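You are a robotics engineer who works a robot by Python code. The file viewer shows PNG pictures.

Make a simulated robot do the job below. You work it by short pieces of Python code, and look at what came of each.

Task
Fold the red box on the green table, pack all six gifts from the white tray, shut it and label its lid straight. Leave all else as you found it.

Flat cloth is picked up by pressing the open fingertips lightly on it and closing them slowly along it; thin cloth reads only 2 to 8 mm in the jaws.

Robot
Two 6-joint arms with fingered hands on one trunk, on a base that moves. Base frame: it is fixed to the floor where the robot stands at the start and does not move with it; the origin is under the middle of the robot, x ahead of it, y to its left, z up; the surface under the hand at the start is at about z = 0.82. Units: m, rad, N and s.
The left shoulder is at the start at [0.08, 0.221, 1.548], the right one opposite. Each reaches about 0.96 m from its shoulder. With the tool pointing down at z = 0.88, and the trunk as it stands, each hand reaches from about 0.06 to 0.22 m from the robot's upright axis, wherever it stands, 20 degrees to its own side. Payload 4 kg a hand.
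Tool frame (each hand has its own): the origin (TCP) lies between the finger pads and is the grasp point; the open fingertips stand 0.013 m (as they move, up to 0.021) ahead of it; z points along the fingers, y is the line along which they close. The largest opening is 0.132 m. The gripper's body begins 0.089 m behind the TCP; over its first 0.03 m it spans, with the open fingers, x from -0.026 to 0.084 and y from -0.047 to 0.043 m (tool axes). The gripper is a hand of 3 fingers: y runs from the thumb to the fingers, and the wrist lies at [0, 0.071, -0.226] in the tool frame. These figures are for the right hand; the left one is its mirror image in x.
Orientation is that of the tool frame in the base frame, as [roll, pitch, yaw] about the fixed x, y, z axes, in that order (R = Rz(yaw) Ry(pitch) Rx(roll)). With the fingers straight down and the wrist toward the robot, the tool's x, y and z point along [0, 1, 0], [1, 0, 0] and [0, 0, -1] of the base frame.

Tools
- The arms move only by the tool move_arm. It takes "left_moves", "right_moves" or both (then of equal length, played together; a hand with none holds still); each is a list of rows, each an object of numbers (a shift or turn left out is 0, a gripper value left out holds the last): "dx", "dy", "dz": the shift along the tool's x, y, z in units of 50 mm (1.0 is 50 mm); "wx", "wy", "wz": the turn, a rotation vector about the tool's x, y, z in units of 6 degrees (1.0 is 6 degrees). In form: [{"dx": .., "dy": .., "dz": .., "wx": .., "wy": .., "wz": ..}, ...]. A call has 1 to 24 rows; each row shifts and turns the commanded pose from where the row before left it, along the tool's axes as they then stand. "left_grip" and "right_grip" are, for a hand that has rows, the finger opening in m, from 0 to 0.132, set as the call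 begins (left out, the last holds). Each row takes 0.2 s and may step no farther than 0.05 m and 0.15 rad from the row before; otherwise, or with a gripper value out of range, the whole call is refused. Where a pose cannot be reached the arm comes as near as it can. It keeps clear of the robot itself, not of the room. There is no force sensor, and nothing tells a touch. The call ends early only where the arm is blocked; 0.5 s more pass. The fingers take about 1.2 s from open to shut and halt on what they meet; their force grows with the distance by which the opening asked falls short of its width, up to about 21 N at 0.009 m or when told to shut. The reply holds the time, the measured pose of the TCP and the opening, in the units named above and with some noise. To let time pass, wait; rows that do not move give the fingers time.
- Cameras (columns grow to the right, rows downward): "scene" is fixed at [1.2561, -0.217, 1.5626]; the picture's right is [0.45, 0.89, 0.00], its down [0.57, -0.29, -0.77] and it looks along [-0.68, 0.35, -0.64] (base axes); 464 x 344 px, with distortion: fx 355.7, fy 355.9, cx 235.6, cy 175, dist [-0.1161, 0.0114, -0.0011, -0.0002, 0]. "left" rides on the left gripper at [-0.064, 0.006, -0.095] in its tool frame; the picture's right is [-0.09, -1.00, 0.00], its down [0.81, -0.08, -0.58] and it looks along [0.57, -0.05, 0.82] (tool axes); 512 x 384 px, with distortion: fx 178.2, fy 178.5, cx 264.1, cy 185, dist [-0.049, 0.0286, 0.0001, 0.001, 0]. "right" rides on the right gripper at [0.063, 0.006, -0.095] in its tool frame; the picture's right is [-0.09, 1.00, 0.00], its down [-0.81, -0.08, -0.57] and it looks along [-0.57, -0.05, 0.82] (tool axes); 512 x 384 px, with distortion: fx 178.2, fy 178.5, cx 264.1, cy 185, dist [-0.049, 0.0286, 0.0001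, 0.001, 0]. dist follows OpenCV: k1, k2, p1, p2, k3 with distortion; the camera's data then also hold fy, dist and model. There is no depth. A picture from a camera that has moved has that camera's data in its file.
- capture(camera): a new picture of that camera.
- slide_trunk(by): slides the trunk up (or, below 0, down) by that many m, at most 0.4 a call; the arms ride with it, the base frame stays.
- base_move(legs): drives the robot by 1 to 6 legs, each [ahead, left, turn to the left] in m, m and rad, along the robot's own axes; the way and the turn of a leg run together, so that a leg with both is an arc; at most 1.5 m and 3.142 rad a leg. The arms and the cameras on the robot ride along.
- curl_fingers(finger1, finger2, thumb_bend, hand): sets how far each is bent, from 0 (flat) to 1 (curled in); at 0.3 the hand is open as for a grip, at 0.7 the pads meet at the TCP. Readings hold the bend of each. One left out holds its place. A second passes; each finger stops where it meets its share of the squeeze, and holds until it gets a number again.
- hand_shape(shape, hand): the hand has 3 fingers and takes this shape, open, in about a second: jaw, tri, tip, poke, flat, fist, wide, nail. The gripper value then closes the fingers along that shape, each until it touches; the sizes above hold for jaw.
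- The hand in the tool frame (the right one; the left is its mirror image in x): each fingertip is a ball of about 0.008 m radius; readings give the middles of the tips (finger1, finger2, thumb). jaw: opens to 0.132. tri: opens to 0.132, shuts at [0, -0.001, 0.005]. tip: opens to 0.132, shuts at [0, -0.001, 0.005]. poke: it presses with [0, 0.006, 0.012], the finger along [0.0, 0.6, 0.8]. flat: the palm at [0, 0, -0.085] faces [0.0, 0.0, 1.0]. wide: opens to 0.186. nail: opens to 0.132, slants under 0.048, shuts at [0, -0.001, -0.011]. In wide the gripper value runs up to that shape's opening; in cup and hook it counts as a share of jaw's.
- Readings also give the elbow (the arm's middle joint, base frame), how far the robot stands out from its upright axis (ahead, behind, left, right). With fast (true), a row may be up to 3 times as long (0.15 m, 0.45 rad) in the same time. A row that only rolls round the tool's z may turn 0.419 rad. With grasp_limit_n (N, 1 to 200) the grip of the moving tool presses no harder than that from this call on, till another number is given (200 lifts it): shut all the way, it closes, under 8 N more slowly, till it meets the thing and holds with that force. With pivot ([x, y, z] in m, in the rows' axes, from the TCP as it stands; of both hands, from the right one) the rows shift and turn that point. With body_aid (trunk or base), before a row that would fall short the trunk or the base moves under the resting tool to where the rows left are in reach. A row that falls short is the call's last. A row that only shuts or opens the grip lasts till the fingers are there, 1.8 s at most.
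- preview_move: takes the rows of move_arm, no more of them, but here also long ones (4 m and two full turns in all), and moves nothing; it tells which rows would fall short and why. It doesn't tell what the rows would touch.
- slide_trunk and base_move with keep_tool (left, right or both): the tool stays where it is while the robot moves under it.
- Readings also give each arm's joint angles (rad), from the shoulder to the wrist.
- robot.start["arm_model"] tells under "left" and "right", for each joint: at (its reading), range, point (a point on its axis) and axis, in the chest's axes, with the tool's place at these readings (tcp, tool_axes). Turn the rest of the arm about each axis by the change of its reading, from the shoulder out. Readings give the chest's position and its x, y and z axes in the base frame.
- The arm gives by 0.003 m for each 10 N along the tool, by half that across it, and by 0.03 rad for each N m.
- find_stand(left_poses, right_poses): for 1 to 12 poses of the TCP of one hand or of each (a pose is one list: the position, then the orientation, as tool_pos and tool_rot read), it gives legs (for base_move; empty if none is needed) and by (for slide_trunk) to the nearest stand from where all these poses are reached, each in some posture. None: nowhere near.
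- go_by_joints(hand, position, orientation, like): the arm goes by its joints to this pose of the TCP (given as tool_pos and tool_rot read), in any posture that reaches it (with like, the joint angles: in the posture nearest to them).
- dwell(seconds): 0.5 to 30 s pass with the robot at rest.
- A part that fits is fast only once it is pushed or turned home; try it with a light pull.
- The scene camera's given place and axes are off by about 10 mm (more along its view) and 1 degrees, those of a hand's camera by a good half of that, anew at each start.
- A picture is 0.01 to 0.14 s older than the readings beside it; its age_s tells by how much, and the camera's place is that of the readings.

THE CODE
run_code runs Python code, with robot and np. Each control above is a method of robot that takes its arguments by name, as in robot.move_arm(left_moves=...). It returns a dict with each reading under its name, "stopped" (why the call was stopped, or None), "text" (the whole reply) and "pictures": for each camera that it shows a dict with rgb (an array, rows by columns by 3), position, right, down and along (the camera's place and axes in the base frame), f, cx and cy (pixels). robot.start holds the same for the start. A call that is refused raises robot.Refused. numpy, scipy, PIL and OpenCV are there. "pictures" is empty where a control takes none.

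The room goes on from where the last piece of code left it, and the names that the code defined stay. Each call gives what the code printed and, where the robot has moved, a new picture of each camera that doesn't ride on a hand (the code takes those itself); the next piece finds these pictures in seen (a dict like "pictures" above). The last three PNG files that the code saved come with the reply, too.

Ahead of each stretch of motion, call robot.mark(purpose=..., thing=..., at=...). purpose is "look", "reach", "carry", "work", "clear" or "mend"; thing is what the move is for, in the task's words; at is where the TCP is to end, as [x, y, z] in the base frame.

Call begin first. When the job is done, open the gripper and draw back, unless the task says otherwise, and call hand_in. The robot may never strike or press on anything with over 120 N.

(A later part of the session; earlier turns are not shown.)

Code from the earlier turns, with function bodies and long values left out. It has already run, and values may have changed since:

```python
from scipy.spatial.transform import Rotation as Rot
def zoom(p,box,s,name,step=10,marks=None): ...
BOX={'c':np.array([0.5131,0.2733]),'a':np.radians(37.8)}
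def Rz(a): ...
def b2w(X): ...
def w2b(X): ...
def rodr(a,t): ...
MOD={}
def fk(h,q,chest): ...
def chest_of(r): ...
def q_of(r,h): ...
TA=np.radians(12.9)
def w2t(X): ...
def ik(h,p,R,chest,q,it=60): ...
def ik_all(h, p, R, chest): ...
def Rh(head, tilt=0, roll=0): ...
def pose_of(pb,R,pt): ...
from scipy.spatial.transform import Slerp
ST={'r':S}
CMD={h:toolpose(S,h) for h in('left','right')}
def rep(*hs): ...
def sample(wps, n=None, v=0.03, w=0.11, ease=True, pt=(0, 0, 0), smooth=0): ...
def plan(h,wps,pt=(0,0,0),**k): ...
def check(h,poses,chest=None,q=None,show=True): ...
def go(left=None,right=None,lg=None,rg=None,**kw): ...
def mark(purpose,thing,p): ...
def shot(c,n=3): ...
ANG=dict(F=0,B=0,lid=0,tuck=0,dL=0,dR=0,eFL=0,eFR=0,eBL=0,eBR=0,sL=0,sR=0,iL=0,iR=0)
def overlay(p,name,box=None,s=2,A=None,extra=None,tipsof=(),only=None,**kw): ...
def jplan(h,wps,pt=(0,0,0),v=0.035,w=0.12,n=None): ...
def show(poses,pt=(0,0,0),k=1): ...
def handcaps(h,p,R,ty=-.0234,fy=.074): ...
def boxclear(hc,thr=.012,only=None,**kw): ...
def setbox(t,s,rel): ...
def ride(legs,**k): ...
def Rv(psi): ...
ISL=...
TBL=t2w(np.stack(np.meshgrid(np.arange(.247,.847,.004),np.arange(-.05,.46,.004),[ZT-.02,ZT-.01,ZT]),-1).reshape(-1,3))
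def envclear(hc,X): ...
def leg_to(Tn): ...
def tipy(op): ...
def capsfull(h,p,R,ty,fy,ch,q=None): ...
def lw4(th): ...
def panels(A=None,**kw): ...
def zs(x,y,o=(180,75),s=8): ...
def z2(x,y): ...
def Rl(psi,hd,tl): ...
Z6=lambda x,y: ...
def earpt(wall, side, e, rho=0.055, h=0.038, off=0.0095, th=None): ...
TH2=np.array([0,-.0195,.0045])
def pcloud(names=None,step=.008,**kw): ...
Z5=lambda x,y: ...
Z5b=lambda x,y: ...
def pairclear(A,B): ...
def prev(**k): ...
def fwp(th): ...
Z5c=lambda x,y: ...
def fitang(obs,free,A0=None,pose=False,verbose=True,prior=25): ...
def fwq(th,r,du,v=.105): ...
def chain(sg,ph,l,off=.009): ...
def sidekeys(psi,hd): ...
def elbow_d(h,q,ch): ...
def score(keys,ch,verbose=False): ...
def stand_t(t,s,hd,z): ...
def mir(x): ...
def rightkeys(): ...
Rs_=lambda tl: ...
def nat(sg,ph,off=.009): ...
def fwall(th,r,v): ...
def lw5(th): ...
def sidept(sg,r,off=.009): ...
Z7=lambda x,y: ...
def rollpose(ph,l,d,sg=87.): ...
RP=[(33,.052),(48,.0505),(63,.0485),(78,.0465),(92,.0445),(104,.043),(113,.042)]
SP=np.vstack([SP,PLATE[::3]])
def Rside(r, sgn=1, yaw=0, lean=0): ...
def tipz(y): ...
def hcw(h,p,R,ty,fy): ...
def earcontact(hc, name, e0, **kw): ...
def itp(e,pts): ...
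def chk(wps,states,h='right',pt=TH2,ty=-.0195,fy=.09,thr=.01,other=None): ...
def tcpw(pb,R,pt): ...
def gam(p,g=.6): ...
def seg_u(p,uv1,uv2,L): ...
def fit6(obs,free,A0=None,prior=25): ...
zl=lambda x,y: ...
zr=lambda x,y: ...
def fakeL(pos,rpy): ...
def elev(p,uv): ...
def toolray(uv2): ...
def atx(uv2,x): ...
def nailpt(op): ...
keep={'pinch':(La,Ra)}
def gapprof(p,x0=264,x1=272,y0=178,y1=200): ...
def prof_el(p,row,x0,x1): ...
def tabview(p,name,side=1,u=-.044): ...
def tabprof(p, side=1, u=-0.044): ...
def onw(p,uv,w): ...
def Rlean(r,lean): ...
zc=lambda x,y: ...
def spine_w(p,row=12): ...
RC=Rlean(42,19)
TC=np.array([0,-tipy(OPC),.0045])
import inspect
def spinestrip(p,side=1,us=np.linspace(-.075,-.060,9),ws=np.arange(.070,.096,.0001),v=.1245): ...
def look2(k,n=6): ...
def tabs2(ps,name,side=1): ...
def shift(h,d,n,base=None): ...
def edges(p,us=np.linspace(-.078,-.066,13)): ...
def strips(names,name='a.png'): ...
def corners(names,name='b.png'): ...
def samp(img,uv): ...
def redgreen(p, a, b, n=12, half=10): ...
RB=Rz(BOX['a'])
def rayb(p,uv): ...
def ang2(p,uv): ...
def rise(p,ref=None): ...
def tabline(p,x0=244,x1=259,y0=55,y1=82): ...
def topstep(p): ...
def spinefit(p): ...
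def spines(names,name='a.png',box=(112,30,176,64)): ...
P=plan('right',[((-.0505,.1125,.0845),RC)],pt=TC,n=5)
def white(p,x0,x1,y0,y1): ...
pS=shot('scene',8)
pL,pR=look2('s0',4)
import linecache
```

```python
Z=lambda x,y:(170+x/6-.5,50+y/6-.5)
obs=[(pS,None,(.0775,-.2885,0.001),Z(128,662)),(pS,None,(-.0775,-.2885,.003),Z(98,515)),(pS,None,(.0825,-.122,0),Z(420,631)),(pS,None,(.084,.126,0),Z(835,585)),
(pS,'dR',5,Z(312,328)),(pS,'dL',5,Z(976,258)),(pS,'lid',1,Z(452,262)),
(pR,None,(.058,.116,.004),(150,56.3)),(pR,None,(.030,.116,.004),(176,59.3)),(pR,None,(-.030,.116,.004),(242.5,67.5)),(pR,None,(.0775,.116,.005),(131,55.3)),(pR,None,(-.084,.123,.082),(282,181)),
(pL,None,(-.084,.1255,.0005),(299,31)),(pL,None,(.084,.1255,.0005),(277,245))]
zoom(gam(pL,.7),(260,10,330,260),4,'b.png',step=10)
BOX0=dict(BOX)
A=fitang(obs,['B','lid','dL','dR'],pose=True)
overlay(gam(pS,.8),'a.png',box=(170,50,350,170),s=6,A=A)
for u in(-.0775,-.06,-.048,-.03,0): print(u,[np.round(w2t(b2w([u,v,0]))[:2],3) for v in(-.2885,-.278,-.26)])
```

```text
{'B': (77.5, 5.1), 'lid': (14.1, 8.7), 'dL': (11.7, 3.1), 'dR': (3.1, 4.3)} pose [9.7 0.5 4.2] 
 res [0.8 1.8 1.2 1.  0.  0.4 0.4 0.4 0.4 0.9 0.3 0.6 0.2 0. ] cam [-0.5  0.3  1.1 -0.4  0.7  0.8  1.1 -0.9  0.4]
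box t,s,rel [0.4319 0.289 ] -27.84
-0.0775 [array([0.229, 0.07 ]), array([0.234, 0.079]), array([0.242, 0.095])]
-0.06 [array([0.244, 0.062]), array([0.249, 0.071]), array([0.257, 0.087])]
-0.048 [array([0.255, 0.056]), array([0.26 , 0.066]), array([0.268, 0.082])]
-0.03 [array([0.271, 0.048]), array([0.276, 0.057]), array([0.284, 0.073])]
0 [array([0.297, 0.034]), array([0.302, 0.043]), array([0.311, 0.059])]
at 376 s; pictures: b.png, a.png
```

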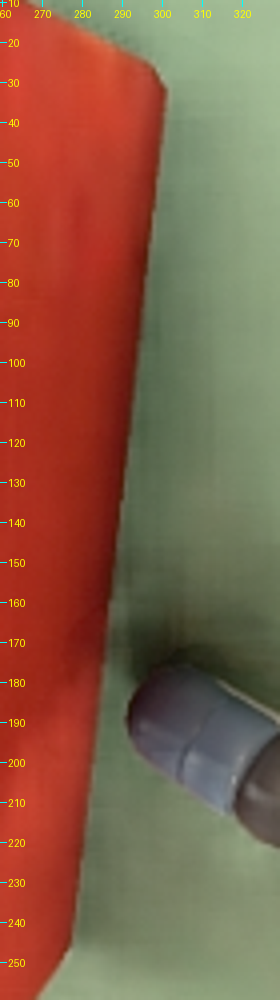

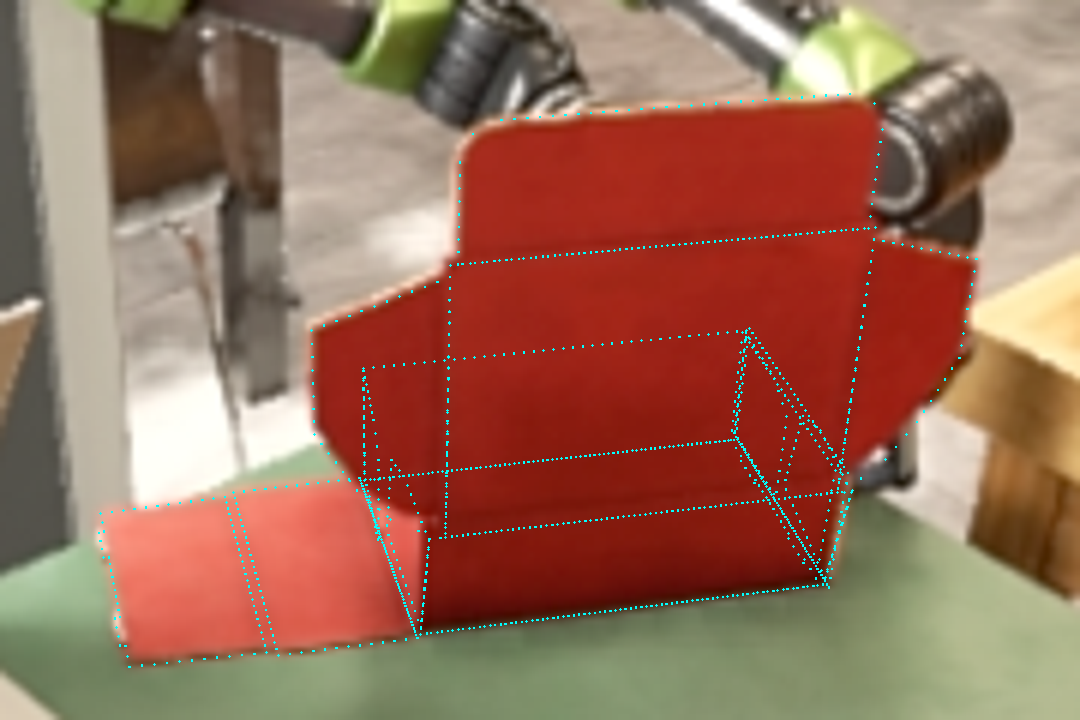

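```python
ANG.update(B=89.,lid=1.,dL=10.,dR=1.)
cells={}
for i in range(1,300):
    L_=linecache.getlines('code%d'%i)
    if L_: cells[i]=''.join(L_)
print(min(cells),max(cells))
hit=[i for i,c in cells.items() if 'go(' in c and i>=195 and i<=228]
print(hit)
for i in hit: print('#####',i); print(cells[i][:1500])
```

```text
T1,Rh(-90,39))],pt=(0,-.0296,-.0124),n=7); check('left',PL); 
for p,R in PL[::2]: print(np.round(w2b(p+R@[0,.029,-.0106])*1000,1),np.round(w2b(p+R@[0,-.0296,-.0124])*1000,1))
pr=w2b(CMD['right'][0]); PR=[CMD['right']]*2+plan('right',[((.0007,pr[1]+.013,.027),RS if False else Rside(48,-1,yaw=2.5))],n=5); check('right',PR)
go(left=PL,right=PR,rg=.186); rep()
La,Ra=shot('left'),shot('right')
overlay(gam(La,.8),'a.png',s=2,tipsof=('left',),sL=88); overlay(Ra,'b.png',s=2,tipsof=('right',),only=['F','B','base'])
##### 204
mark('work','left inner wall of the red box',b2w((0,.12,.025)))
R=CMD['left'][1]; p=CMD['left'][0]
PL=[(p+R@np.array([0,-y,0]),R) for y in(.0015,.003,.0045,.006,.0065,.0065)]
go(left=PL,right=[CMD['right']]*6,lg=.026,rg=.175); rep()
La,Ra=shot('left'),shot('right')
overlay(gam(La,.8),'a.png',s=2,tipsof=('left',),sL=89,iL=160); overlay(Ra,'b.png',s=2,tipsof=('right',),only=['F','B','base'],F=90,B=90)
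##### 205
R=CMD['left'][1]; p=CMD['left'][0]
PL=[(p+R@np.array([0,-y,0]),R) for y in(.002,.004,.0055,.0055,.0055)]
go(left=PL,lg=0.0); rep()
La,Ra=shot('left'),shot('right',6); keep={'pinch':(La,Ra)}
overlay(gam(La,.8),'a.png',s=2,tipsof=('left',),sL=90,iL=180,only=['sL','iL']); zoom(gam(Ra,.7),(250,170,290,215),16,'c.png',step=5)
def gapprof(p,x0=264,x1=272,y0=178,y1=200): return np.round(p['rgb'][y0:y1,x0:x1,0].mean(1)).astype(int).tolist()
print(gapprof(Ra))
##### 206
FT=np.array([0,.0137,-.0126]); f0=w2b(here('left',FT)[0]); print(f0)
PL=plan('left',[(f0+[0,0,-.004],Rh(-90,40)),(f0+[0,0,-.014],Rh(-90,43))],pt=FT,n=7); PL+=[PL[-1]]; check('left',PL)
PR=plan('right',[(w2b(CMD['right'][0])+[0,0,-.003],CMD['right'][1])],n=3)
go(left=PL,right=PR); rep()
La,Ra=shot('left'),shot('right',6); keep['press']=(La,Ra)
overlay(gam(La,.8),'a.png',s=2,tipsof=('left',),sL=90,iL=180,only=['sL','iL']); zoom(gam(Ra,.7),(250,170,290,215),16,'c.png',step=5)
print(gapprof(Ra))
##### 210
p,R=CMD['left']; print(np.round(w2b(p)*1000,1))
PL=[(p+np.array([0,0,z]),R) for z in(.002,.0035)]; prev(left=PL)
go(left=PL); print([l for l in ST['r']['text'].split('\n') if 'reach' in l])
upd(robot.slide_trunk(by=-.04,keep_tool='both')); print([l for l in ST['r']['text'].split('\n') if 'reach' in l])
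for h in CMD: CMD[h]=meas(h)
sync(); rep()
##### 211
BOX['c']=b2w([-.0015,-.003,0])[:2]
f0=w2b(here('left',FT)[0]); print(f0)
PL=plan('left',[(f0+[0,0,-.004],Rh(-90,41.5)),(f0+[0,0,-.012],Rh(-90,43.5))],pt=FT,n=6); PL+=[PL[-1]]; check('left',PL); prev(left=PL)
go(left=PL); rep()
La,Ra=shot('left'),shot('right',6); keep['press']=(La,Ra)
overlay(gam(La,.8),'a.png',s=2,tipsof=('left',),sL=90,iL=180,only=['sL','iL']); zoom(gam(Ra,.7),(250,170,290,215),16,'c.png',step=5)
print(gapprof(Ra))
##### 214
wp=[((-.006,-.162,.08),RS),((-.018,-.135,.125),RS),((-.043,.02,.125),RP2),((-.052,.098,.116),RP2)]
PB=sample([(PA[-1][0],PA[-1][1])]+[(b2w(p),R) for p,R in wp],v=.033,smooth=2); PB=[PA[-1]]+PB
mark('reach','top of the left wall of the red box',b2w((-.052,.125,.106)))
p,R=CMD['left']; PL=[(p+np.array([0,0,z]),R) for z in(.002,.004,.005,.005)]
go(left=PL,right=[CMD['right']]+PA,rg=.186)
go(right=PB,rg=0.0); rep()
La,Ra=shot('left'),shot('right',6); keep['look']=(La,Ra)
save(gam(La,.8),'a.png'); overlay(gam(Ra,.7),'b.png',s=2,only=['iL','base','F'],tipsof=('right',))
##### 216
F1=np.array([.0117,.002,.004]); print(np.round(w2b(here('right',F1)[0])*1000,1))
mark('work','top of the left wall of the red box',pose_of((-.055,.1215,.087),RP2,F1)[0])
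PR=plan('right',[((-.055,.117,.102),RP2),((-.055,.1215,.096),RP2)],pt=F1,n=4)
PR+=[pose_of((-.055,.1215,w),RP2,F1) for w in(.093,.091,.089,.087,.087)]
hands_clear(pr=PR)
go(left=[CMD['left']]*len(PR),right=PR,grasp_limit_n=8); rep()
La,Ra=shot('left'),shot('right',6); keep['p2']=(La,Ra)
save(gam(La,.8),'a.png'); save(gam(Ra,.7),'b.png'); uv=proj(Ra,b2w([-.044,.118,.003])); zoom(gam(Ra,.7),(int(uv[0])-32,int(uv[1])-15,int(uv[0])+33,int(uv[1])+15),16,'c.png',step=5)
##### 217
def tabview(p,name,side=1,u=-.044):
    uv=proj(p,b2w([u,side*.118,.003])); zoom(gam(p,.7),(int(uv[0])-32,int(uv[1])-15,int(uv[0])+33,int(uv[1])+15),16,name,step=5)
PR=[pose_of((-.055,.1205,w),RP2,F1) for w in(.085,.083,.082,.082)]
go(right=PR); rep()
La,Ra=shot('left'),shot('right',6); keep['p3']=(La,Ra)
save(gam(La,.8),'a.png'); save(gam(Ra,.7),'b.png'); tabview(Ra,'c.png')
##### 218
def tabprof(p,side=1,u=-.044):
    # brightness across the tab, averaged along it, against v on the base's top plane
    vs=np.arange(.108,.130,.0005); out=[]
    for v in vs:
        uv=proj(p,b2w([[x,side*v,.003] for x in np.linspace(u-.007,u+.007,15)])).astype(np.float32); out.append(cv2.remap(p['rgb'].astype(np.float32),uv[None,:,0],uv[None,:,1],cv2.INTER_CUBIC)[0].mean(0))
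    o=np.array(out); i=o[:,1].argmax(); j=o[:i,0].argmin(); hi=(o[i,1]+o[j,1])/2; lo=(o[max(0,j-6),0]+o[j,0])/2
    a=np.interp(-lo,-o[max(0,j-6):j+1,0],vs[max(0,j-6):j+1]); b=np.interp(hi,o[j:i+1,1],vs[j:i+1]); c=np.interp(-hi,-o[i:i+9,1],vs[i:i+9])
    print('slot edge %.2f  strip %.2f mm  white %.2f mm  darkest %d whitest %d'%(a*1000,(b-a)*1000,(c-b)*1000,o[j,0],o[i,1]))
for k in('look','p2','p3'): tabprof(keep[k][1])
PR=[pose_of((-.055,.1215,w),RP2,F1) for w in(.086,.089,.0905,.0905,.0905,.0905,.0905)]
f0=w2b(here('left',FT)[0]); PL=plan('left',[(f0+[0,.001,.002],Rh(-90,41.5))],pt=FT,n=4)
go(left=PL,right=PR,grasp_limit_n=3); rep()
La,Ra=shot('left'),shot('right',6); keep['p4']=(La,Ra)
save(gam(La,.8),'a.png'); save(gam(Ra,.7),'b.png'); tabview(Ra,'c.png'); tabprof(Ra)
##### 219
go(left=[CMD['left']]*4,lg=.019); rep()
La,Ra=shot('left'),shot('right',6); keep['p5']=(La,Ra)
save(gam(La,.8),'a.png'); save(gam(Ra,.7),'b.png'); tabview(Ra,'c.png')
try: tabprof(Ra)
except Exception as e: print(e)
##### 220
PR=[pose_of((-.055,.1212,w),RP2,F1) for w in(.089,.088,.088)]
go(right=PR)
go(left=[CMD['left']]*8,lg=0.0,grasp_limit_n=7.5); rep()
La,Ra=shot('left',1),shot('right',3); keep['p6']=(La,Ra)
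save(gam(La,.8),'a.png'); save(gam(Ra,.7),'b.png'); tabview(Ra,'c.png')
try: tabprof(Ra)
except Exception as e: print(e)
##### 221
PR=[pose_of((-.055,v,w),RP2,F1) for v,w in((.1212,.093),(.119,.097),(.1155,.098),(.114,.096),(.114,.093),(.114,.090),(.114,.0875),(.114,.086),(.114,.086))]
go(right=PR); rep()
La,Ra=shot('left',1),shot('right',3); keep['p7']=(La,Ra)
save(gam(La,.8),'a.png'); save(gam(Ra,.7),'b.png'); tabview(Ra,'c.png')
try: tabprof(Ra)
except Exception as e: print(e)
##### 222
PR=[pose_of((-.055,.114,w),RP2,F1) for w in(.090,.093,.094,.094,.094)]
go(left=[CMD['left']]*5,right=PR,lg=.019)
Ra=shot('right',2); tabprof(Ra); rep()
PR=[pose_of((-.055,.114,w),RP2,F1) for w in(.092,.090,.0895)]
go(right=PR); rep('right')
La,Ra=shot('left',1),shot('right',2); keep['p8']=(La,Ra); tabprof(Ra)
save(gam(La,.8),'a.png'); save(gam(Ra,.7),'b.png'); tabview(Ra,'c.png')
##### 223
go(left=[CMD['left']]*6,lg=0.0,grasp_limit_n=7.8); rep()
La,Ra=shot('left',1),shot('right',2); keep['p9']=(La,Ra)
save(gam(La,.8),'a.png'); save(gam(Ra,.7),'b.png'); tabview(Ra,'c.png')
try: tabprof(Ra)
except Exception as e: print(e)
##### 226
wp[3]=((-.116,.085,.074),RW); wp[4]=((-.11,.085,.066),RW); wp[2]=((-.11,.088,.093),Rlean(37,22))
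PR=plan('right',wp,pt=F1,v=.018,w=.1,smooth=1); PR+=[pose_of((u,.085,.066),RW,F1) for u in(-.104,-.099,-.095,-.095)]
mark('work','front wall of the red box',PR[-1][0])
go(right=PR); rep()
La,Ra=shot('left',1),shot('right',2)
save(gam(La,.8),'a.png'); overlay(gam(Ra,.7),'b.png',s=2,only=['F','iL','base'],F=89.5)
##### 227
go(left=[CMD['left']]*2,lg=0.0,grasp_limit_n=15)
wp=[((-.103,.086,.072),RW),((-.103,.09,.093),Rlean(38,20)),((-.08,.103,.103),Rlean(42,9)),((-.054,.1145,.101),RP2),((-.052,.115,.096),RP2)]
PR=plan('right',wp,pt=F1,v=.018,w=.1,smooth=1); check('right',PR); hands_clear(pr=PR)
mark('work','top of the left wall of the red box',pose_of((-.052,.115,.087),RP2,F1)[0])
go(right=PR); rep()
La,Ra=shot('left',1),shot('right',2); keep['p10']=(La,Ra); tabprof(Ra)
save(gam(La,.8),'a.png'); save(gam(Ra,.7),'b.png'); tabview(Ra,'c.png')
at 376 s; pictures: none, as the robot has not moved
```

```python
BOXnow=dict(BOX)
def RlL(r,lean): # left hand: fingers at the front, tool z toward -v and down, thumb side raised by lean
    return Rside(-r,-1,lean=lean)
print(np.round(RB.T@RlL(42,19),2))
def keysR():
    K={}
    K['pre']=('right',)+pose_of((-.05,-.312,-.011),Rh(92,50),TH2)
    K['hook']=('right',)+pose_of((-.05,-.278,-.013),Rh(92,50),TH2)
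    K['c45']=('right',)+pose_of(mir((-.03,*chain(45,15,.062))),Rh(91,60),TH2)
    K['c70']=('right',)+pose_of(mir((-.01,*chain(70,25,.045))),Rh(90,80),TH2)
    K['side']=('right',)+pose_of(mir((0,*sidept(75,.071))),Rh(90,82),TH2)
    K['up']=('right',)+pose_of(mir((0,*sidept(87,.055))),Rh(90,70),TH2)
    K['pinch']=('right',)+pose_of((0,-.1335,.018),Rh(90,30),(0,-.0147,-.012))
    K['hold']=('left',)+pose_of((0,.01,.008),RlL(22,3),(0,0,.005))
    K['press']=('left',)+pose_of((-.05,-.116,.092),RlL(42,19),TC)
    return K
b=ST['r']['robot x, y, heading']; print(np.round(w2t([b[0],b[1],0]),3),np.degrees(b[2]-TA))
setbox(.412,.289,-29)
print(score(keysR(),chest_of(ST['r']),True))
res=[]
for t in(-.12,-.08,-.045,0):
  for s in(.1,.14,.18,.22,.26):
    for hd in(-25,-15,-4,5):
      for z in(1.5,1.54,1.58): res.append((round(score(keysR(),stand_t(t,s,hd,z)),2),t,s,hd,z))
print(sorted(res,reverse=True)[:15])
BOX.update(BOXnow)
```

```text
[[-0.16 -0.94  0.29]
 [-0.76 -0.07 -0.65]
 [ 0.63 -0.33 -0.7 ]]
[-0.044  0.18   0.   ] -3.6753794983937467
pre right [ 0.04 -0.52  1.68  0.18 -1.11 -1.28] m 0.63 elbow 0.128 stand 0.067
hook right [-0.16 -0.48  1.65  0.17 -1.09 -1.08] m 0.67 elbow 0.156 stand 0.072
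c45 right [-0.19 -0.51  1.98  0.3  -1.28 -1.02] m 0.58 elbow 0.161 stand 0.103
c70 right [-0.17 -0.42  1.79  0.66 -1.03 -1.21] m 0.73 elbow 0.158 stand 0.084
side right [-0.15 -0.33  1.51  0.79 -0.89 -1.41] m 0.82 elbow 0.163 stand 0.057
up right [-0.31 -0.3   1.58  0.46 -0.97 -1.03] m 0.86 elbow 0.178 stand 0.058
pinch right [-0.62  0.    1.38 -0.08 -1.54 -0.5 ] m 0.47 elbow 0.218 stand 0.127
hold left [ 0.13 -0.05  1.35  0.85 -0.95  2.31] m 0.69 elbow 0.220 stand 1.000
press left [ 0.19 -0.38  1.65  1.33 -1.14  2.13] m 0.78 elbow 0.123 stand 1.000
0.3288565580185354
[(np.float64(0.47), -0.08, 0.26, -15, 1.58), (np.float64(0.47), -0.08, 0.18, -4, 1.58), (np.float64(0.47), -0.08, 0.14, -4, 1.58), (np.float64(0.47), -0.12, 0.26, -4, 1.58), (np.float64(0.47), -0.12, 0.26, -4, 1.54), (np.float64(0.47), -0.12, 0.26, -15, 1.58), (np.float64(0.47), -0.12, 0.26, -15, 1.54), (np.float64(0.47), -0.12, 0.22, -4, 1.58), (np.float64(0.47), -0.12, 0.22, -4, 1.54), (np.float64(0.47), -0.12, 0.22, -15, 1.58), (np.float64(0.47), -0.12, 0.22, -15, 1.54), (np.float64(0.47), -0.12, 0.18, -4, 1.58), (np.float64(0.47), -0.12, 0.18, -4, 1.54), (np.float64(0.47), -0.12, 0.18, -15, 1.58), (np.float64(0.47), -0.12, 0.14, -4, 1.58)]
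at 376 s; pictures: none, as the robot has not moved
```

```python
ANG.update(F=87.,sL=90,iL=180)
XB=pcloud(None,.006)
def caps_at(h,pose,ty,fy,q=None):
    ch=chest_of(ST['r']); p,R=pose; hc=handcaps(h,p,R,ty,fy); q,e=ik(h,p,R,ch,q_of(ST['r'],h) if q is None else q); _,_,pts,axs=fk(h,q,ch)
    hc['wrist']=(pts[4]-axs[4]*.025,pts[4]+axs[4]*.025,.048); hc['fore']=(pts[2],pts[4],.047); return hc,q
def audit(PL=None,PR=None,ol=.03,orr=.03,X=None,env=None,k=1):
    n=max(len(PL or []),len(PR or [])); ql=qr=None; X=XB if X is None else X
    for i in range(n):
        gl=ol[min(i,len(ol)-1)] if hasattr(ol,'__len__') else ol; gr=orr[min(i,len(orr)-1)] if hasattr(orr,'__len__') else orr
        A_,ql=caps_at('left',PL[min(i,len(PL)-1)] if PL else CMD['left'],-tipy(gl),tipy(gl),ql); B_,qr=caps_at('right',PR[min(i,len(PR)-1)] if PR else CMD['right'],-tipy(gr),tipy(gr),qr)
        if i%k==0 or i==n-1: print(i,'L',envclear(A_,X) if PL else '', 'R',envclear(B_,X) if PR else '','pair',pairclear(A_,B_),'stand',envclear(B_,SP)[0],'tbl',envclear(B_,TBL)[0],'isl',envclear(A_,ISL)[0])
l0=w2b(CMD['left'][0]); r0=w2b(CMD['right'][0]); print(l0,r0)
RH=RlL(20,0)
PL1=plan('left',[(l0+[0,.001,.035],CMD['left'][1]),(l0+[-.004,.001,.075],CMD['left'][1])],v=.025,ease=False)
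C0_=dict(CMD); CMD['left']=PL1[-1]
PL2=jplan('left',[((-.045,.115,.125),Rh(-60,25)),((-.03,.13,.15),Rh(20,-12)),((-.04,.11,.15),Rh(100,-5,-5)),((-.015,.055,.135),RH)],v=.04,w=.14)
CMD.update(C0_); PL=PL1+PL2
PR=jplan('right',[(r0+[-.012,-.015,.03],RC),((-.125,-.02,.135),Rlean(45,10)),((-.14,-.22,.11),Rh(130,45,15)),((-.085,-.325,.06),Rh(92,58))],v=.035,w=.13)
check('left',PL); check('right',PR); show(PL,k=2); show(PR,k=2)
audit(PL,PR,.034,.03,k=2)
```

```text
[-0.001   0.1166  0.0127] [-0.0752  0.1149  0.08  ]
left 43 rows: ik err 0.1837 margin 0.00 max step 0.16 stand clear 0.397 (row 42) min|q6| 1.25 end q [ 0.22 -0.02  1.7   0.67 -1.29  2.58]
right 25 rows: ik err 0.0000 margin 0.24 max step 0.21 stand clear 0.076 (row 18) min|q6| 1.01 end q [ 0.31 -0.6   1.83  0.33 -1.22 -1.61]
[[-1, 117, 32], [-3, 118, 69], [-11, 117, 92], [-32, 117, 111], [-45, 115, 125], [-43, 111, 124], [-37, 109, 122], [-31, 109, 124], [-27, 111, 132], [-26, 117, 144], [-31, 132, 150], [-34, 143, 144], [-32, 139, 138], [-29, 130, 140], [-29, 120, 148], [-35, 112, 152], [-48, 107, 146], [-54, 100, 141], [-54, 89, 138], [-46, 76, 137], [-30, 63, 136], [-15, 55, 135]]
[[-79, 111, 95], [-101, 61, 121], [-118, -6, 133], [-122, -50, 120], [-114, -90, 98], [-118, -130, 84], [-130, -166, 81], [-144, -196, 92], [-139, -220, 110], [-115, -249, 104], [-101, -278, 87], [-91, -306, 70], [-85, -325, 60]]
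0 L (0.003, 'th2') R (0.004, 'f0b') pair (0.015, 'fore', 'wrist') stand 0.311 tbl 0.067 isl 0.054
2 L (0.004, 'th2') R (0.033, 'f0b') pair (0.03, 'fore', 'wrist') stand 0.3 tbl 0.094 isl 0.071
4 L (0.004, 'th2') R (0.046, 'th2') pair (0.078, 'fore', 'wrist') stand 0.29 tbl 0.107 isl 0.07
6 L (0.011, 'th2') R (0.03, 'th2') pair (0.096, 'fore', 'wrist') stand 0.267 tbl 0.099 isl 0.066
8 L (0.022, 'th2') R (0.004, 'th2') pair (0.104, 'fore', 'wrist') stand 0.242 tbl 0.082 isl 0.081
10 L (0.019, 'th2') R (0.009, 'th2') pair (0.118, 'fore', 'wrist') stand 0.212 tbl 0.064 isl 0.094
12 L (0.019, 'th2') R (0.051, 'th2') pair (0.138, 'fore', 'wrist') stand 0.188 tbl 0.058 isl 0.107
14 L (0.024, 'th2') R (0.078, 'th2') pair (0.168, 'fore', 'wrist') stand 0.166 tbl 0.07 isl 0.12
16 L (0.02, 'wrist') R (0.089, 'th1') pair (0.22, 'fore', 'wrist') stand 0.114 tbl 0.09 isl 0.134
18 L (0.028, 'wrist') R (0.075, 'th1') pair (0.293, 'fore', 'f1a') stand 0.084 tbl 0.079 isl 0.126
20 L (0.031, 'neck') R (0.058, 'th2') pair (0.337, 'fore', 'f0a') stand 0.075 tbl 0.065 isl 0.107
22 L (0.038, 'cam') R (0.046, 'th2') pair (0.371, 'fore', 'f0a') stand 0.085 tbl 0.054 isl 0.09
24 L (0.035, 'cam') R (0.05, 'th2') pair (0.389, 'fore', 'f0a') stand 0.079 tbl 0.05 isl 0.088
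26 L (0.036, 'cam') R (0.05, 'th2') pair (0.386, 'th1', 'f1b') stand 0.079 tbl 0.05 isl 0.095
28 L (0.04, 'cam') R (0.05, 'th2') pair (0.376, 'th1', 'f1b') stand 0.079 tbl 0.05 isl 0.105
30 L (0.05, 'cam') R (0.05, 'th2') pair (0.371, 'th1', 'f1b') stand 0.079 tbl 0.05 isl 0.112
32 L (0.049, 'f0b') R (0.05, 'th2') pair (0.368, 'th1', 'f1b') stand 0.079 tbl 0.05 isl 0.11
34 L (0.044, 'f1b') R (0.05, 'th2') pair (0.361, 'fore', 'fore') stand 0.079 tbl 0.05 isl 0.115
36 L (0.041, 'f1b') R (0.05, 'th2') pair (0.355, 'fore', 'fore') stand 0.079 tbl 0.05 isl 0.127
38 L (0.043, 'f1b') R (0.05, 'th2') pair (0.349, 'fore', 'fore') stand 0.079 tbl 0.05 isl 0.143
40 L (0.048, 'f1b') R (0.05, 'th2') pair (0.345, 'fore', 'fore') stand 0.079 tbl 0.05 isl 0.137
42 L (0.035, 'th1') R (0.05, 'th2') pair (0.338, 'f0b', 'f1b') stand 0.079 tbl 0.05 isl 0.136
at 376 s; pictures: none, as the robot has not moved
```

```python
def jline(h,start,goal,bump=(0,0,0),v=.04,w=.14,n=None,skew=1.):
    # straight in the joints from pose start to pose goal, plus a half-sine offset (box axes)
    ch=chest_of(ST['r']); qa=ik_all(h,*start,ch)[1]; qb=ik_all(h,*goal,ch)[1]; dense=[]
    for s in np.linspace(0,1,100):
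        p,R,_,_=fk(h,qa+s*(qb-qa),ch); dense.append((p+Rz(BOX['a'])@np.array(bump)*np.sin(np.pi*s**skew),R))
    dense[0]=start; dense[-1]=goal; return dense
def rows(dense,**k):
    out=sample(dense,**k); out[-1]=dense[-1]; return out
Lup=(b2w(l0+[-.004,.001,.08]),CMD['left'][1]); Lhov=(b2w((-.012,.05,.125)),RH)
D=[CMD['left'],(b2w(l0+[0,.001,.04]),CMD['left'][1])]+jline('left',Lup,Lhov,bump=(-.03,0,.04),skew=.7)
PL=rows(D,v=.03,w=.145)
Rup=(b2w(r0+[-.012,-.015,.04]),RC); Rpre=pose_of((-.062,-.318,.03),Rh(92,58),(0,-.036,.004))
D=[CMD['right']]+jline('right',Rup,Rpre,bump=(-.02,0,.04))
PR=rows(D,v=.03,w=.13)
check('left',PL); check('right',PR); show(PL,k=2); show(PR,k=2)
audit(PL,PR,.034,.03,k=2)
```

```text
left 39 rows: ik err 0.0000 margin 0.43 max step 0.14 stand clear 0.392 (row 38) min|q6| 1.23 end q [ 0.2  -0.02  1.68  0.67 -1.26  2.57]
right 22 rows: ik err 0.0000 margin 0.61 max step 0.16 stand clear 0.041 (row 16) min|q6| 1.01 end q [ 0.18 -0.54  1.81  0.33 -1.22 -1.47]
[[-1, 117, 26], [-4, 118, 81], [8, 111, 110], [29, 110, 125], [49, 115, 140], [66, 126, 154], [77, 140, 165], [83, 157, 174], [83, 175, 179], [77, 190, 180], [66, 202, 177], [52, 208, 170], [36, 207, 160], [19, 200, 148], [5, 184, 136], [-7, 162, 126], [-15, 135, 119], [-18, 104, 117], [-16, 71, 120], [-12, 50, 125]]
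[[-79, 110, 92], [-71, 84, 113], [-36, 40, 96], [-8, -10, 80], [10, -64, 65], [18, -121, 51], [15, -179, 40], [-1, -234, 32], [-25, -275, 31], [-47, -296, 39], [-61, -302, 57]]
0 L (0.003, 'th2') R (0.004, 'f0b') pair (0.018, 'fore', 'wrist') stand 0.31 tbl 0.064 isl 0.052
2 L (0.004, 'th2') R (0.007, 'f0b') pair (0.01, 'fore', 'wrist') stand 0.301 tbl 0.086 isl 0.074
4 L (0.004, 'th2') R (0.007, 'f0b') pair (0.036, 'f1b', 'th2') stand 0.28 tbl 0.071 isl 0.083
6 L (0.017, 'th2') R (0.012, 'f0a') pair (0.085, 'fore', 'wrist') stand 0.254 tbl 0.057 isl 0.093
8 L (0.002, 'f0b') R (0.019, 'th1') pair (0.129, 'fore', 'wrist') stand 0.207 tbl 0.045 isl 0.102
10 L (-0.007, 'f0b') R (-0.003, 'f0a') pair (0.17, 'fore', 'wrist') stand 0.153 tbl 0.035 isl 0.11
12 L (-0.008, 'f1b') R (0.017, 'f1b') pair (0.216, 'fore', 'wrist') stand 0.098 tbl 0.021 isl 0.116
14 L (-0.005, 'th2') R (0.009, 'th2') pair (0.268, 'fore', 'wrist') stand 0.051 tbl 0.01 isl 0.121
16 L (-0.008, 'th2') R (0.004, 'th2') pair (0.316, 'fore', 'wrist') stand 0.037 tbl 0.005 isl 0.125
18 L (-0.007, 'th2') R (0.017, 'th2') pair (0.355, 'fore', 'wrist') stand 0.047 tbl 0.011 isl 0.127
20 L (0.001, 'th2') R (0.031, 'th2') pair (0.364, 'fore', 'fore') stand 0.063 tbl 0.029 isl 0.114
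22 L (0.011, 'th2') R (0.036, 'th2') pair (0.361, 'fore', 'fore') stand 0.068 tbl 0.034 isl 0.096
24 L (0.022, 'th2') R (0.036, 'th2') pair (0.36, 'fore', 'fore') stand 0.068 tbl 0.034 isl 0.08
26 L (0.033, 'th2') R (0.036, 'th2') pair (0.358, 'fore', 'fore') stand 0.068 tbl 0.034 isl 0.068
28 L (0.035, 'cam') R (0.036, 'th2') pair (0.357, 'fore', 'fore') stand 0.068 tbl 0.034 isl 0.064
30 L (0.034, 'th2') R (0.036, 'th2') pair (0.356, 'fore', 'fore') stand 0.068 tbl 0.034 isl 0.072
32 L (0.023, 'th2') R (0.036, 'th2') pair (0.355, 'fore', 'fore') stand 0.068 tbl 0.034 isl 0.088
34 L (0.022, 'f1b') R (0.036, 'th2') pair (0.354, 'fore', 'fore') stand 0.068 tbl 0.034 isl 0.118
36 L (0.035, 'th1') R (0.036, 'th2') pair (0.331, 'f0b', 'f1b') stand 0.068 tbl 0.034 isl 0.133
38 L (0.032, 'th1') R (0.036, 'th2') pair (0.308, 'f0b', 'f1b') stand 0.068 tbl 0.034 isl 0.133
at 376 s; pictures: none, as the robot has not moved
```

```python
from scipy.interpolate import PchipInterpolator
def curve(pts,Ra,Rb_,roll=0,rs=(0,1),N=120):
    # smooth curve through box-frame points; the turn runs over the share rs of the way, with an added roll about tool z (deg)
    pts=np.array(pts,float); d=np.r_[0,np.cumsum(np.linalg.norm(np.diff(pts,axis=0),axis=1))]; f=PchipInterpolator(d/d[-1],pts)
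    sl=Slerp([0,1],Rot.from_matrix([Ra,Rb_@Rz(-np.radians(roll))])); out=[]
    for s in np.linspace(0,1,N):
        k=np.clip((s-rs[0])/(rs[1]-rs[0]),0,1); out.append((b2w(f(s)),sl(k).as_matrix()@Rz(np.radians(roll)*k)))
    return out
D=curve([l0,l0+[0,.001,.05],(-.008,.117,.10),(-.035,.095,.135),(-.03,.06,.135),(-.012,.045,.115)],CMD['left'][1],RH,roll=-270,rs=(.38,1))
PL=rows(D,v=.03,w=.146)
Rpre=pose_of((-.066,-.318,.03),Rh(92,58),(0,-.036,.004))
D=curve([r0,r0+[-.012,-.015,.04],(-.115,0,.135),(-.125,-.15,.125),(-.095,-.27,.09),w2b(Rpre[0])],RC,Rpre[1],rs=(.12,1))
PR=rows(D,v=.03,w=.13)
check('left',PL); check('right',PR); show(PL,k=2); show(PR,k=2)
audit(PL,PR,.034,.03,k=2)
```

```text
left 37 rows: ik err 0.1814 margin 0.00 max step 0.20 stand clear 0.388 (row 36) min|q6| 1.23 end q [ 0.19 -0.03  1.65  0.67 -1.23  2.56]
right 18 rows: ik err 0.0000 margin 0.51 max step 0.27 stand clear 0.083 (row 17) min|q6| 1.01 end q [ 0.17 -0.55  1.81  0.33 -1.21 -1.47]
[[-1, 117, 26], [-3, 117, 81], [-7, 117, 96], [-9, 117, 103], [-13, 115, 110], [-19, 112, 117], [-24, 109, 124], [-30, 104, 130], [-34, 100, 134], [-35, 95, 135], [-35, 89, 135], [-34, 80, 135], [-33, 72, 135], [-31, 64, 135], [-29, 58, 135], [-26, 54, 132], [-21, 50, 126], [-16, 46, 120], [-12, 45, 115]]
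[[-78, 113, 93], [-95, 82, 127], [-111, 26, 134], [-118, -32, 134], [-123, -90, 131], [-125, -148, 125], [-118, -205, 114], [-100, -258, 96], [-75, -295, 70]]
0 L (0.003, 'th2') R (0.003, 'f0b') pair (0.016, 'fore', 'wrist') stand 0.31 tbl 0.065 isl 0.052
2 L (0.004, 'th2') R (0.032, 'f0b') pair (0.002, 'fore', 'wrist') stand 0.307 tbl 0.1 isl 0.074
4 L (0.003, 'th2') R (0.044, 'th2') pair (0.027, 'fore', 'wrist') stand 0.304 tbl 0.111 isl 0.07
6 L (0.004, 'th2') R (0.04, 'th2') pair (0.075, 'fore', 'wrist') stand 0.286 tbl 0.116 isl 0.069
8 L (0.009, 'th2') R (0.035, 'th2') pair (0.137, 'fore', 'wrist') stand 0.242 tbl 0.111 isl 0.078
10 L (0.018, 'th2') R (0.043, 'th2') pair (0.202, 'fore', 'wrist') stand 0.203 tbl 0.101 isl 0.095
12 L (0.027, 'f0b') R (0.079, 'f1b') pair (0.263, 'fore', 'f1a') stand 0.166 tbl 0.087 isl 0.116
14 L (0.029, 'f0b') R (0.067, 'th2') pair (0.325, 'th2', 'f1b') stand 0.127 tbl 0.069 isl 0.13
16 L (0.03, 'f0b') R (0.041, 'th2') pair (0.353, 'th2', 'f1b') stand 0.082 tbl 0.044 isl 0.129
18 L (0.03, 'f0b') R (0.036, 'th2') pair (0.351, 'th2', 'f1b') stand 0.071 tbl 0.036 isl 0.118
20 L (0.029, 'f0b') R (0.036, 'th2') pair (0.341, 'th2', 'f1b') stand 0.071 tbl 0.036 isl 0.112
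22 L (0.031, 'cam') R (0.036, 'th2') pair (0.33, 'th2', 'f1b') stand 0.071 tbl 0.036 isl 0.111
24 L (0.027, 'cam') R (0.036, 'th2') pair (0.32, 'th2', 'f1b') stand 0.071 tbl 0.036 isl 0.117
26 L (0.027, 'cam') R (0.036, 'th2') pair (0.313, 'th2', 'f1b') stand 0.071 tbl 0.036 isl 0.125
28 L (0.032, 'cam') R (0.036, 'th2') pair (0.311, 'th2', 'f1b') stand 0.071 tbl 0.036 isl 0.131
30 L (0.041, 'cam') R (0.036, 'th2') pair (0.311, 'th2', 'f1b') stand 0.071 tbl 0.036 isl 0.14
32 L (0.045, 'f0b') R (0.036, 'th2') pair (0.313, 'th2', 'f1b') stand 0.071 tbl 0.036 isl 0.143
34 L (0.036, 'th1') R (0.036, 'th2') pair (0.308, 'f0b', 'f1b') stand 0.071 tbl 0.036 isl 0.133
36 L (0.032, 'th1') R (0.036, 'th2') pair (0.302, 'f0b', 'f1b') stand 0.071 tbl 0.036 isl 0.129
at 376 s; pictures: none, as the robot has not moved
```

```python
ch=chest_of(ST['r']); print(MOD['left']['rng'].round(2).tolist())
for i,(p,R) in enumerate(PL[::2]):
    sol=ik_all('left',p,R,ch); print(2*i,np.round(sol[1],2) if sol else None, np.round(w2b(p+R@[0,.0707,-.2256])*1000))
```

```text
[[-1.87, 1.87], [-1.15, 2.16], [0.03, 2.57], [-2.86, 2.86], [-2.01, 2.01], [-3.0, 3.0]]
0 [ 0.17  0.3   1.02 -0.13 -1.23 -2.2 ] [  3. 173. 256.]
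2 [ 0.18  0.25  1.26 -0.12 -1.42 -2.23] [  1. 174. 311.]
4 [ 0.16  0.27  1.28 -0.21 -1.58 -2.02] [ 14. 172. 326.]
6 [ 0.14  0.32  1.22 -0.28 -1.75 -1.78] [ 30. 174. 329.]
8 [ 0.14  0.36  1.17 -0.3  -1.91 -1.55] [ 42. 180. 331.]
10 [ 0.15  0.39  1.12 -0.28 -2.07 -1.32] [ 49. 188. 331.]
12 [ 0.16  0.41  1.08 -0.22 -2.21 -1.06] [ 50. 199. 330.]
14 [ 0.19  0.43  1.05 -0.09 -2.34 -0.76] [ 46. 210. 327.]
16 [ 0.21  0.43  1.04  0.09 -2.42 -0.42] [ 38. 221. 323.]
18 [ 0.24  0.42  1.04  0.33 -2.45 -0.02] [ 26. 231. 319.]
20 [ 0.27  0.39  1.07  0.57 -2.42  0.38] [ 11. 235. 315.]
22 [ 0.29  0.35  1.13  0.78 -2.34  0.75] [ -6. 234. 313.]
24 [ 0.3   0.29  1.22  0.93 -2.21  1.08] [-25. 227. 313.]
26 [ 0.31  0.22  1.32  1.   -2.06  1.36] [-45. 216. 315.]
28 [ 0.31  0.15  1.42  1.02 -1.89  1.61] [-62. 201. 320.]
30 [ 0.3   0.09  1.51  0.99 -1.7   1.85] [-76. 183. 323.]
32 [ 0.27  0.03  1.58  0.91 -1.51  2.09] [-83. 161. 325.]
34 [ 0.23 -0.01  1.63  0.78 -1.33  2.36] [-85. 138. 327.]
36 [ 0.19 -0.03  1.65  0.67 -1.23  2.56] [-83. 122. 327.]
at 376 s; pictures: none, as the robot has not moved
```

```python
_,Rq,pts_,axs_=fk('left',q_of(ST['r'],'left'),ch); AX7=Rq.T@axs_[5]; AX7*=np.sign(AX7[2]); print(AX7)
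def curve(pts,Ra,Rb_,roll=0,rs=(0,1),N=120,ax=None):
    ax=AX7 if ax is None else ax
    pts=np.array(pts,float); d=np.r_[0,np.cumsum(np.linalg.norm(np.diff(pts,axis=0),axis=1))]; f=PchipInterpolator(d/d[-1],pts)
    sl=Slerp([0,1],Rot.from_matrix([Ra,Rb_@rodr(ax,-np.radians(roll))])); out=[]
    for s in np.linspace(0,1,N):
        k=np.clip((s-rs[0])/(rs[1]-rs[0]),0,1); out.append((b2w(f(s)),sl(k).as_matrix()@rodr(ax,np.radians(roll)*k)))
    return out
D=curve([l0,l0+[0,.002,.05],(-.004,.118,.105),(.0,.115,.145),(.0,.09,.14),(-.012,.045,.115)],CMD['left'][1],RH,roll=-270,rs=(.38,1))
PL=[CMD['left']]*2+rows(D,v=.03,w=.146)
check('left',PL); show(PL,k=2)
audit(PL,PR,.034,.03,k=2)
```

```text
[-0.     -0.6428  0.766 ]
left 41 rows: ik err 0.0000 margin 0.44 max step 0.18 stand clear 0.326 (row 30) min|q6| 1.18 end q [ 0.19 -0.03  1.65  0.67 -1.23  2.56]
[[-1, 117, 13], [-1, 117, 26], [-2, 118, 81], [-4, 118, 99], [-4, 118, 106], [-4, 118, 115], [-3, 117, 125], [-1, 117, 134], [-1, 116, 141], [0, 115, 145], [0, 112, 145], [0, 104, 143], [0, 95, 141], [0, 87, 139], [-1, 80, 137], [-2, 74, 134], [-3, 67, 131], [-5, 61, 127], [-8, 55, 123], [-10, 49, 118], [-12, 45, 115]]
0 L (-0.006, 'f1a') R (0.003, 'f0b') pair (0.016, 'fore', 'wrist') stand 0.31 tbl 0.065 isl 0.05
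2 L (0.004, 'th2') R (0.032, 'f0b') pair (0.005, 'fore', 'wrist') stand 0.307 tbl 0.1 isl 0.052
4 L (0.005, 'th2') R (0.044, 'th2') pair (0.027, 'fore', 'wrist') stand 0.304 tbl 0.111 isl 0.074
6 L (0.004, 'th2') R (0.04, 'th2') pair (0.072, 'fore', 'wrist') stand 0.286 tbl 0.116 isl 0.069
8 L (0.004, 'th2') R (0.035, 'th2') pair (0.118, 'fore', 'wrist') stand 0.242 tbl 0.111 isl 0.067
10 L (0.007, 'th2') R (0.043, 'th2') pair (0.171, 'fore', 'wrist') stand 0.203 tbl 0.101 isl 0.074
12 L (0.014, 'th2') R (0.079, 'f1b') pair (0.23, 'fore', 'wrist') stand 0.166 tbl 0.087 isl 0.087
14 L (0.022, 'th2') R (0.067, 'th2') pair (0.291, 'cam', 'f1b') stand 0.127 tbl 0.069 isl 0.105
16 L (0.028, 'th2') R (0.041, 'th2') pair (0.322, 'cam', 'f1b') stand 0.082 tbl 0.044 isl 0.124
18 L (0.033, 'th2') R (0.036, 'th2') pair (0.322, 'cam', 'f1b') stand 0.071 tbl 0.036 isl 0.14
20 L (0.035, 'th2') R (0.036, 'th2') pair (0.317, 'cam', 'f1b') stand 0.071 tbl 0.036 isl 0.139
22 L (0.041, 'th2') R (0.036, 'th2') pair (0.313, 'palm', 'f0b') stand 0.071 tbl 0.036 isl 0.138
24 L (0.049, 'th2') R (0.036, 'th2') pair (0.294, 'palm', 'f1b') stand 0.071 tbl 0.036 isl 0.14
26 L (0.05, 'cam') R (0.036, 'th2') pair (0.285, 'palm', 'f1b') stand 0.071 tbl 0.036 isl 0.143
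28 L (0.039, 'cam') R (0.036, 'th2') pair (0.285, 'palm', 'f1b') stand 0.071 tbl 0.036 isl 0.149
30 L (0.033, 'cam') R (0.036, 'th2') pair (0.291, 'pack', 'f1a') stand 0.071 tbl 0.036 isl 0.155
32 L (0.034, 'cam') R (0.036, 'th2') pair (0.297, 'pack', 'f1a') stand 0.071 tbl 0.036 isl 0.157
34 L (0.034, 'th1') R (0.036, 'th2') pair (0.309, 'pack', 'f1a') stand 0.071 tbl 0.036 isl 0.162
36 L (0.03, 'th1') R (0.036, 'th2') pair (0.322, 'f0b', 'f1b') stand 0.071 tbl 0.036 isl 0.166
38 L (0.029, 'th1') R (0.036, 'th2') pair (0.309, 'f0b', 'f1b') stand 0.071 tbl 0.036 isl 0.148
40 L (0.032, 'th1') R (0.036, 'th2') pair (0.302, 'f0b', 'f1b') stand 0.071 tbl 0.036 isl 0.129
at 376 s; pictures: none, as the robot has not moved
```

```python
D=curve([r0,r0+[-.004,-.006,.018],r0+[-.01,-.026,.04],(-.115,0,.135),(-.125,-.15,.125),(-.095,-.27,.09),w2b(Rpre[0])],RC,Rpre[1],rs=(.12,1))
P0=rows(D[:13],n=4)
audit([CMD['left']],P0,.034,.03)
mark('clear','left wall of the red box',P0[-1][0])
go(right=P0); rep()
pL,pR=look2('s1',6)
spines(['r9','s1']); zoom(gam(pR,.7),(100,20,380,220),4,'b.png',step=20)
```

```text
0 L (-0.006, 'f1a') R (0.003, 'f0b') pair (0.02, 'f1a', 'th2') stand 0.31 tbl 0.06 isl 0.05
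1 L (-0.006, 'f1a') R (0.005, 'f0b') pair (0.012, 'fore', 'wrist') stand 0.308 tbl 0.074 isl 0.05
2 L (-0.006, 'f1a') R (0.014, 'f0b') pair (0.009, 'fore', 'wrist') stand 0.306 tbl 0.087 isl 0.05
3 L (-0.006, 'f1a') R (0.018, 'f0b') pair (0.01, 'fore', 'wrist') stand 0.305 tbl 0.092 isl 0.05
left tcp(box) [ -0.2 117.   14.7] err [0.8 0.5 2. ] [-1.2  0.1 -0.1] open 0.0345 bend [0.64, 0.64, 0.48] q [ 0.18  0.31  0.98 -0.11 -1.21 -2.21]
    tips(box) [[-13.8, 103.0, 36.9], [10.8, 101.4, 37.0], [2.5, 146.0, 11.6]] local [[-12.5, 24.6, -10.7], [12.1, 24.4, -10.9], [0.5, -26.2, -12.9]]
right tcp(box) [-83.   90.7 119.6] err [1.8 0.4 0.2] [-0.2  0.3 -0.1] open 0.0289 bend [0.61, 0.61, 0.61] q [-1.18  0.2   1.18 -1.29 -1.06 -0.8 ]
    tips(box) [[-101.1, 86.8, 101.7], [-104.7, 105.3, 116.1], [-59.4, 91.6, 124.8]] local [[11.4, 22.5, 4.9], [-12.3, 22.6, 5.6], [-0.2, -23.9, 3.7]]
t 377.8 chest [-0.0804, 0.1639, 1.5405] base [-0.0833, 0.1651, 0.161]
at 378 s; pictures: scene, a.png, b.png
```

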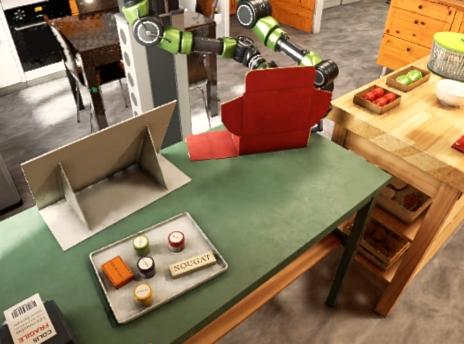

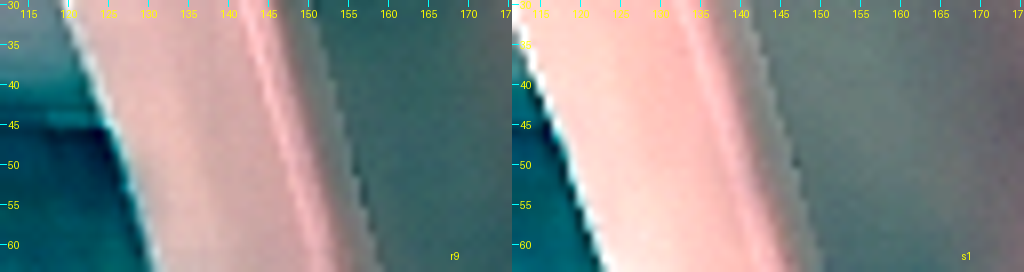

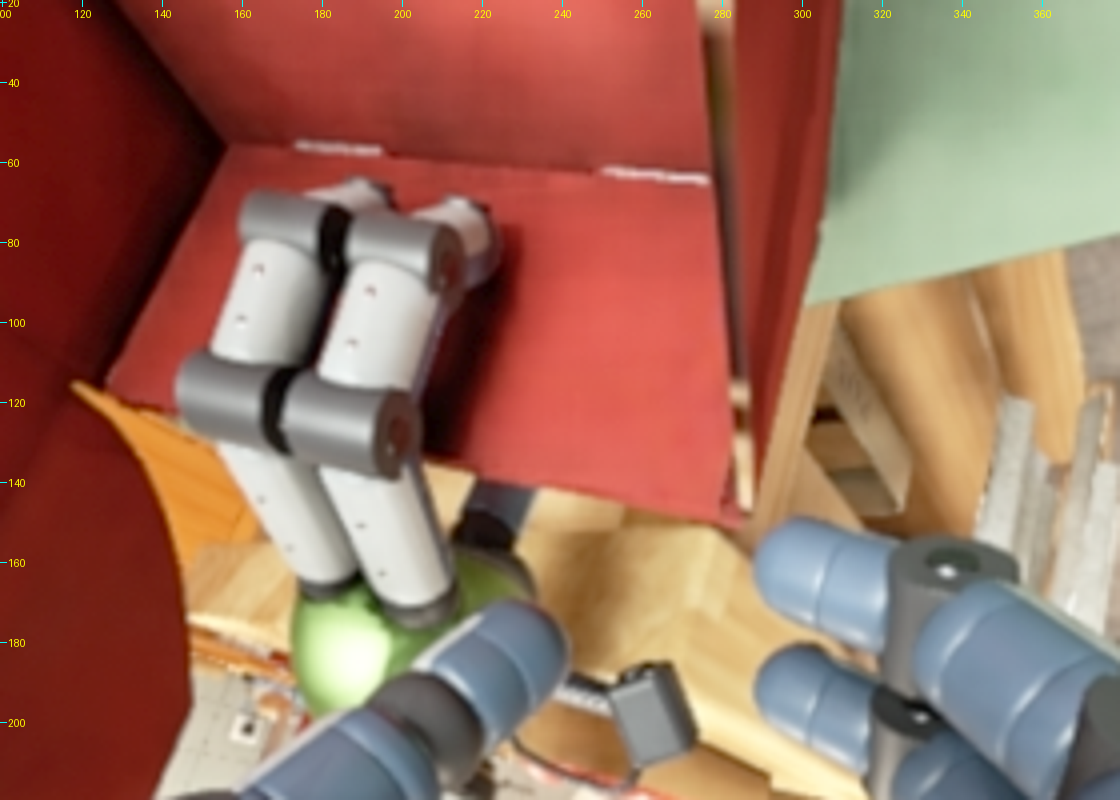

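```python
Dr=D[12:]
PR=rows(Dr,v=.028,w=.12)
Dl=curve([l0,l0+[0,.001,.05],(-.004,.117,.105),(.0,.115,.145),(.0,.09,.14),(-.012,.045,.115)],CMD['left'][1],RH,roll=-270,rs=(.38,1))
PL=[CMD['left']]+rows(Dl,v=.03,w=.146)
check('left',PL); check('right',PR); audit(PL[:6],PR[:6],.036,.03)
mark('reach','right side flap of the red box, with the left hand over the box floor',PR[-1][0])
go(left=PL,right=PR,lg=.038); rep()
pS=shot('scene',4); pL,pR=look2('s2',4)
overlay(gam(pR,.7),'a.png',s=2,tipsof=('right',),only=['iR','sR','base','F']); overlay(gam(pL,.7),'b.png',s=2,tipsof=('left',),only=['base','eFR','eBR','F','B'])
```

```text
left 40 rows: ik err 0.0000 margin 0.44 max step 0.18 stand clear 0.326 (row 29) min|q6| 1.19 end q [ 0.19 -0.03  1.66  0.67 -1.23  2.56]
right 17 rows: ik err 0.0000 margin 0.51 max step 0.25 stand clear 0.083 (row 16) min|q6| 1.04 end q [ 0.17 -0.55  1.81  0.33 -1.21 -1.47]
0 L (-0.006, 'f1a') R (0.024, 'f0b') pair (0.013, 'fore', 'wrist') stand 0.304 tbl 0.096 isl 0.05
1 L (0.004, 'th2') R (0.036, 'f0b') pair (0.017, 'fore', 'wrist') stand 0.303 tbl 0.103 isl 0.052
2 L (0.005, 'th2') R (0.044, 'th2') pair (0.026, 'fore', 'wrist') stand 0.303 tbl 0.109 isl 0.061
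3 L (0.005, 'th2') R (0.044, 'th2') pair (0.041, 'fore', 'wrist') stand 0.303 tbl 0.113 isl 0.074
4 L (0.004, 'th2') R (0.042, 'th2') pair (0.063, 'fore', 'wrist') stand 0.295 tbl 0.115 isl 0.073
5 L (0.003, 'th2') R (0.039, 'th2') pair (0.085, 'fore', 'wrist') stand 0.273 tbl 0.117 isl 0.069
left tcp(box) [-12.1  49.1 116.6] err [-0.1  4.1  1.6] [-1.1  0.1 -0. ] open 0.038 bend [0.63, 0.62, 0.48] q [ 0.2  -0.03  1.66  0.68 -1.25  2.56]
    tips(box) [[-38.6, 64.6, 122.6], [-38.7, 41.3, 131.7], [15.7, 53.4, 127.6]] local [[-12.3, 26.5, -11.1], [12.7, 26.7, -11.2], [0.0, -27.8, -11.9]]
right tcp(box) [ -67.5 -302.8   66. ] err [-1.  -0.5  3.4] [-0.2 -0.   0. ] open 0.0293 bend [0.61, 0.61, 0.61] q [ 0.18 -0.56  1.83  0.33 -1.22 -1.47]
    tips(box) [[-79.5, -287.1, 82.4], [-55.8, -285.6, 82.2], [-67.0, -312.4, 43.8]] local [[11.4, 22.5, 4.9], [-12.3, 22.6, 5.6], [-0.2, -23.9, 3.7]]
t 387.4 chest [-0.0825, 0.1626, 1.5392] base [-0.0832, 0.1651, 0.161]
at 387 s; pictures: scene, a.png, b.png
```

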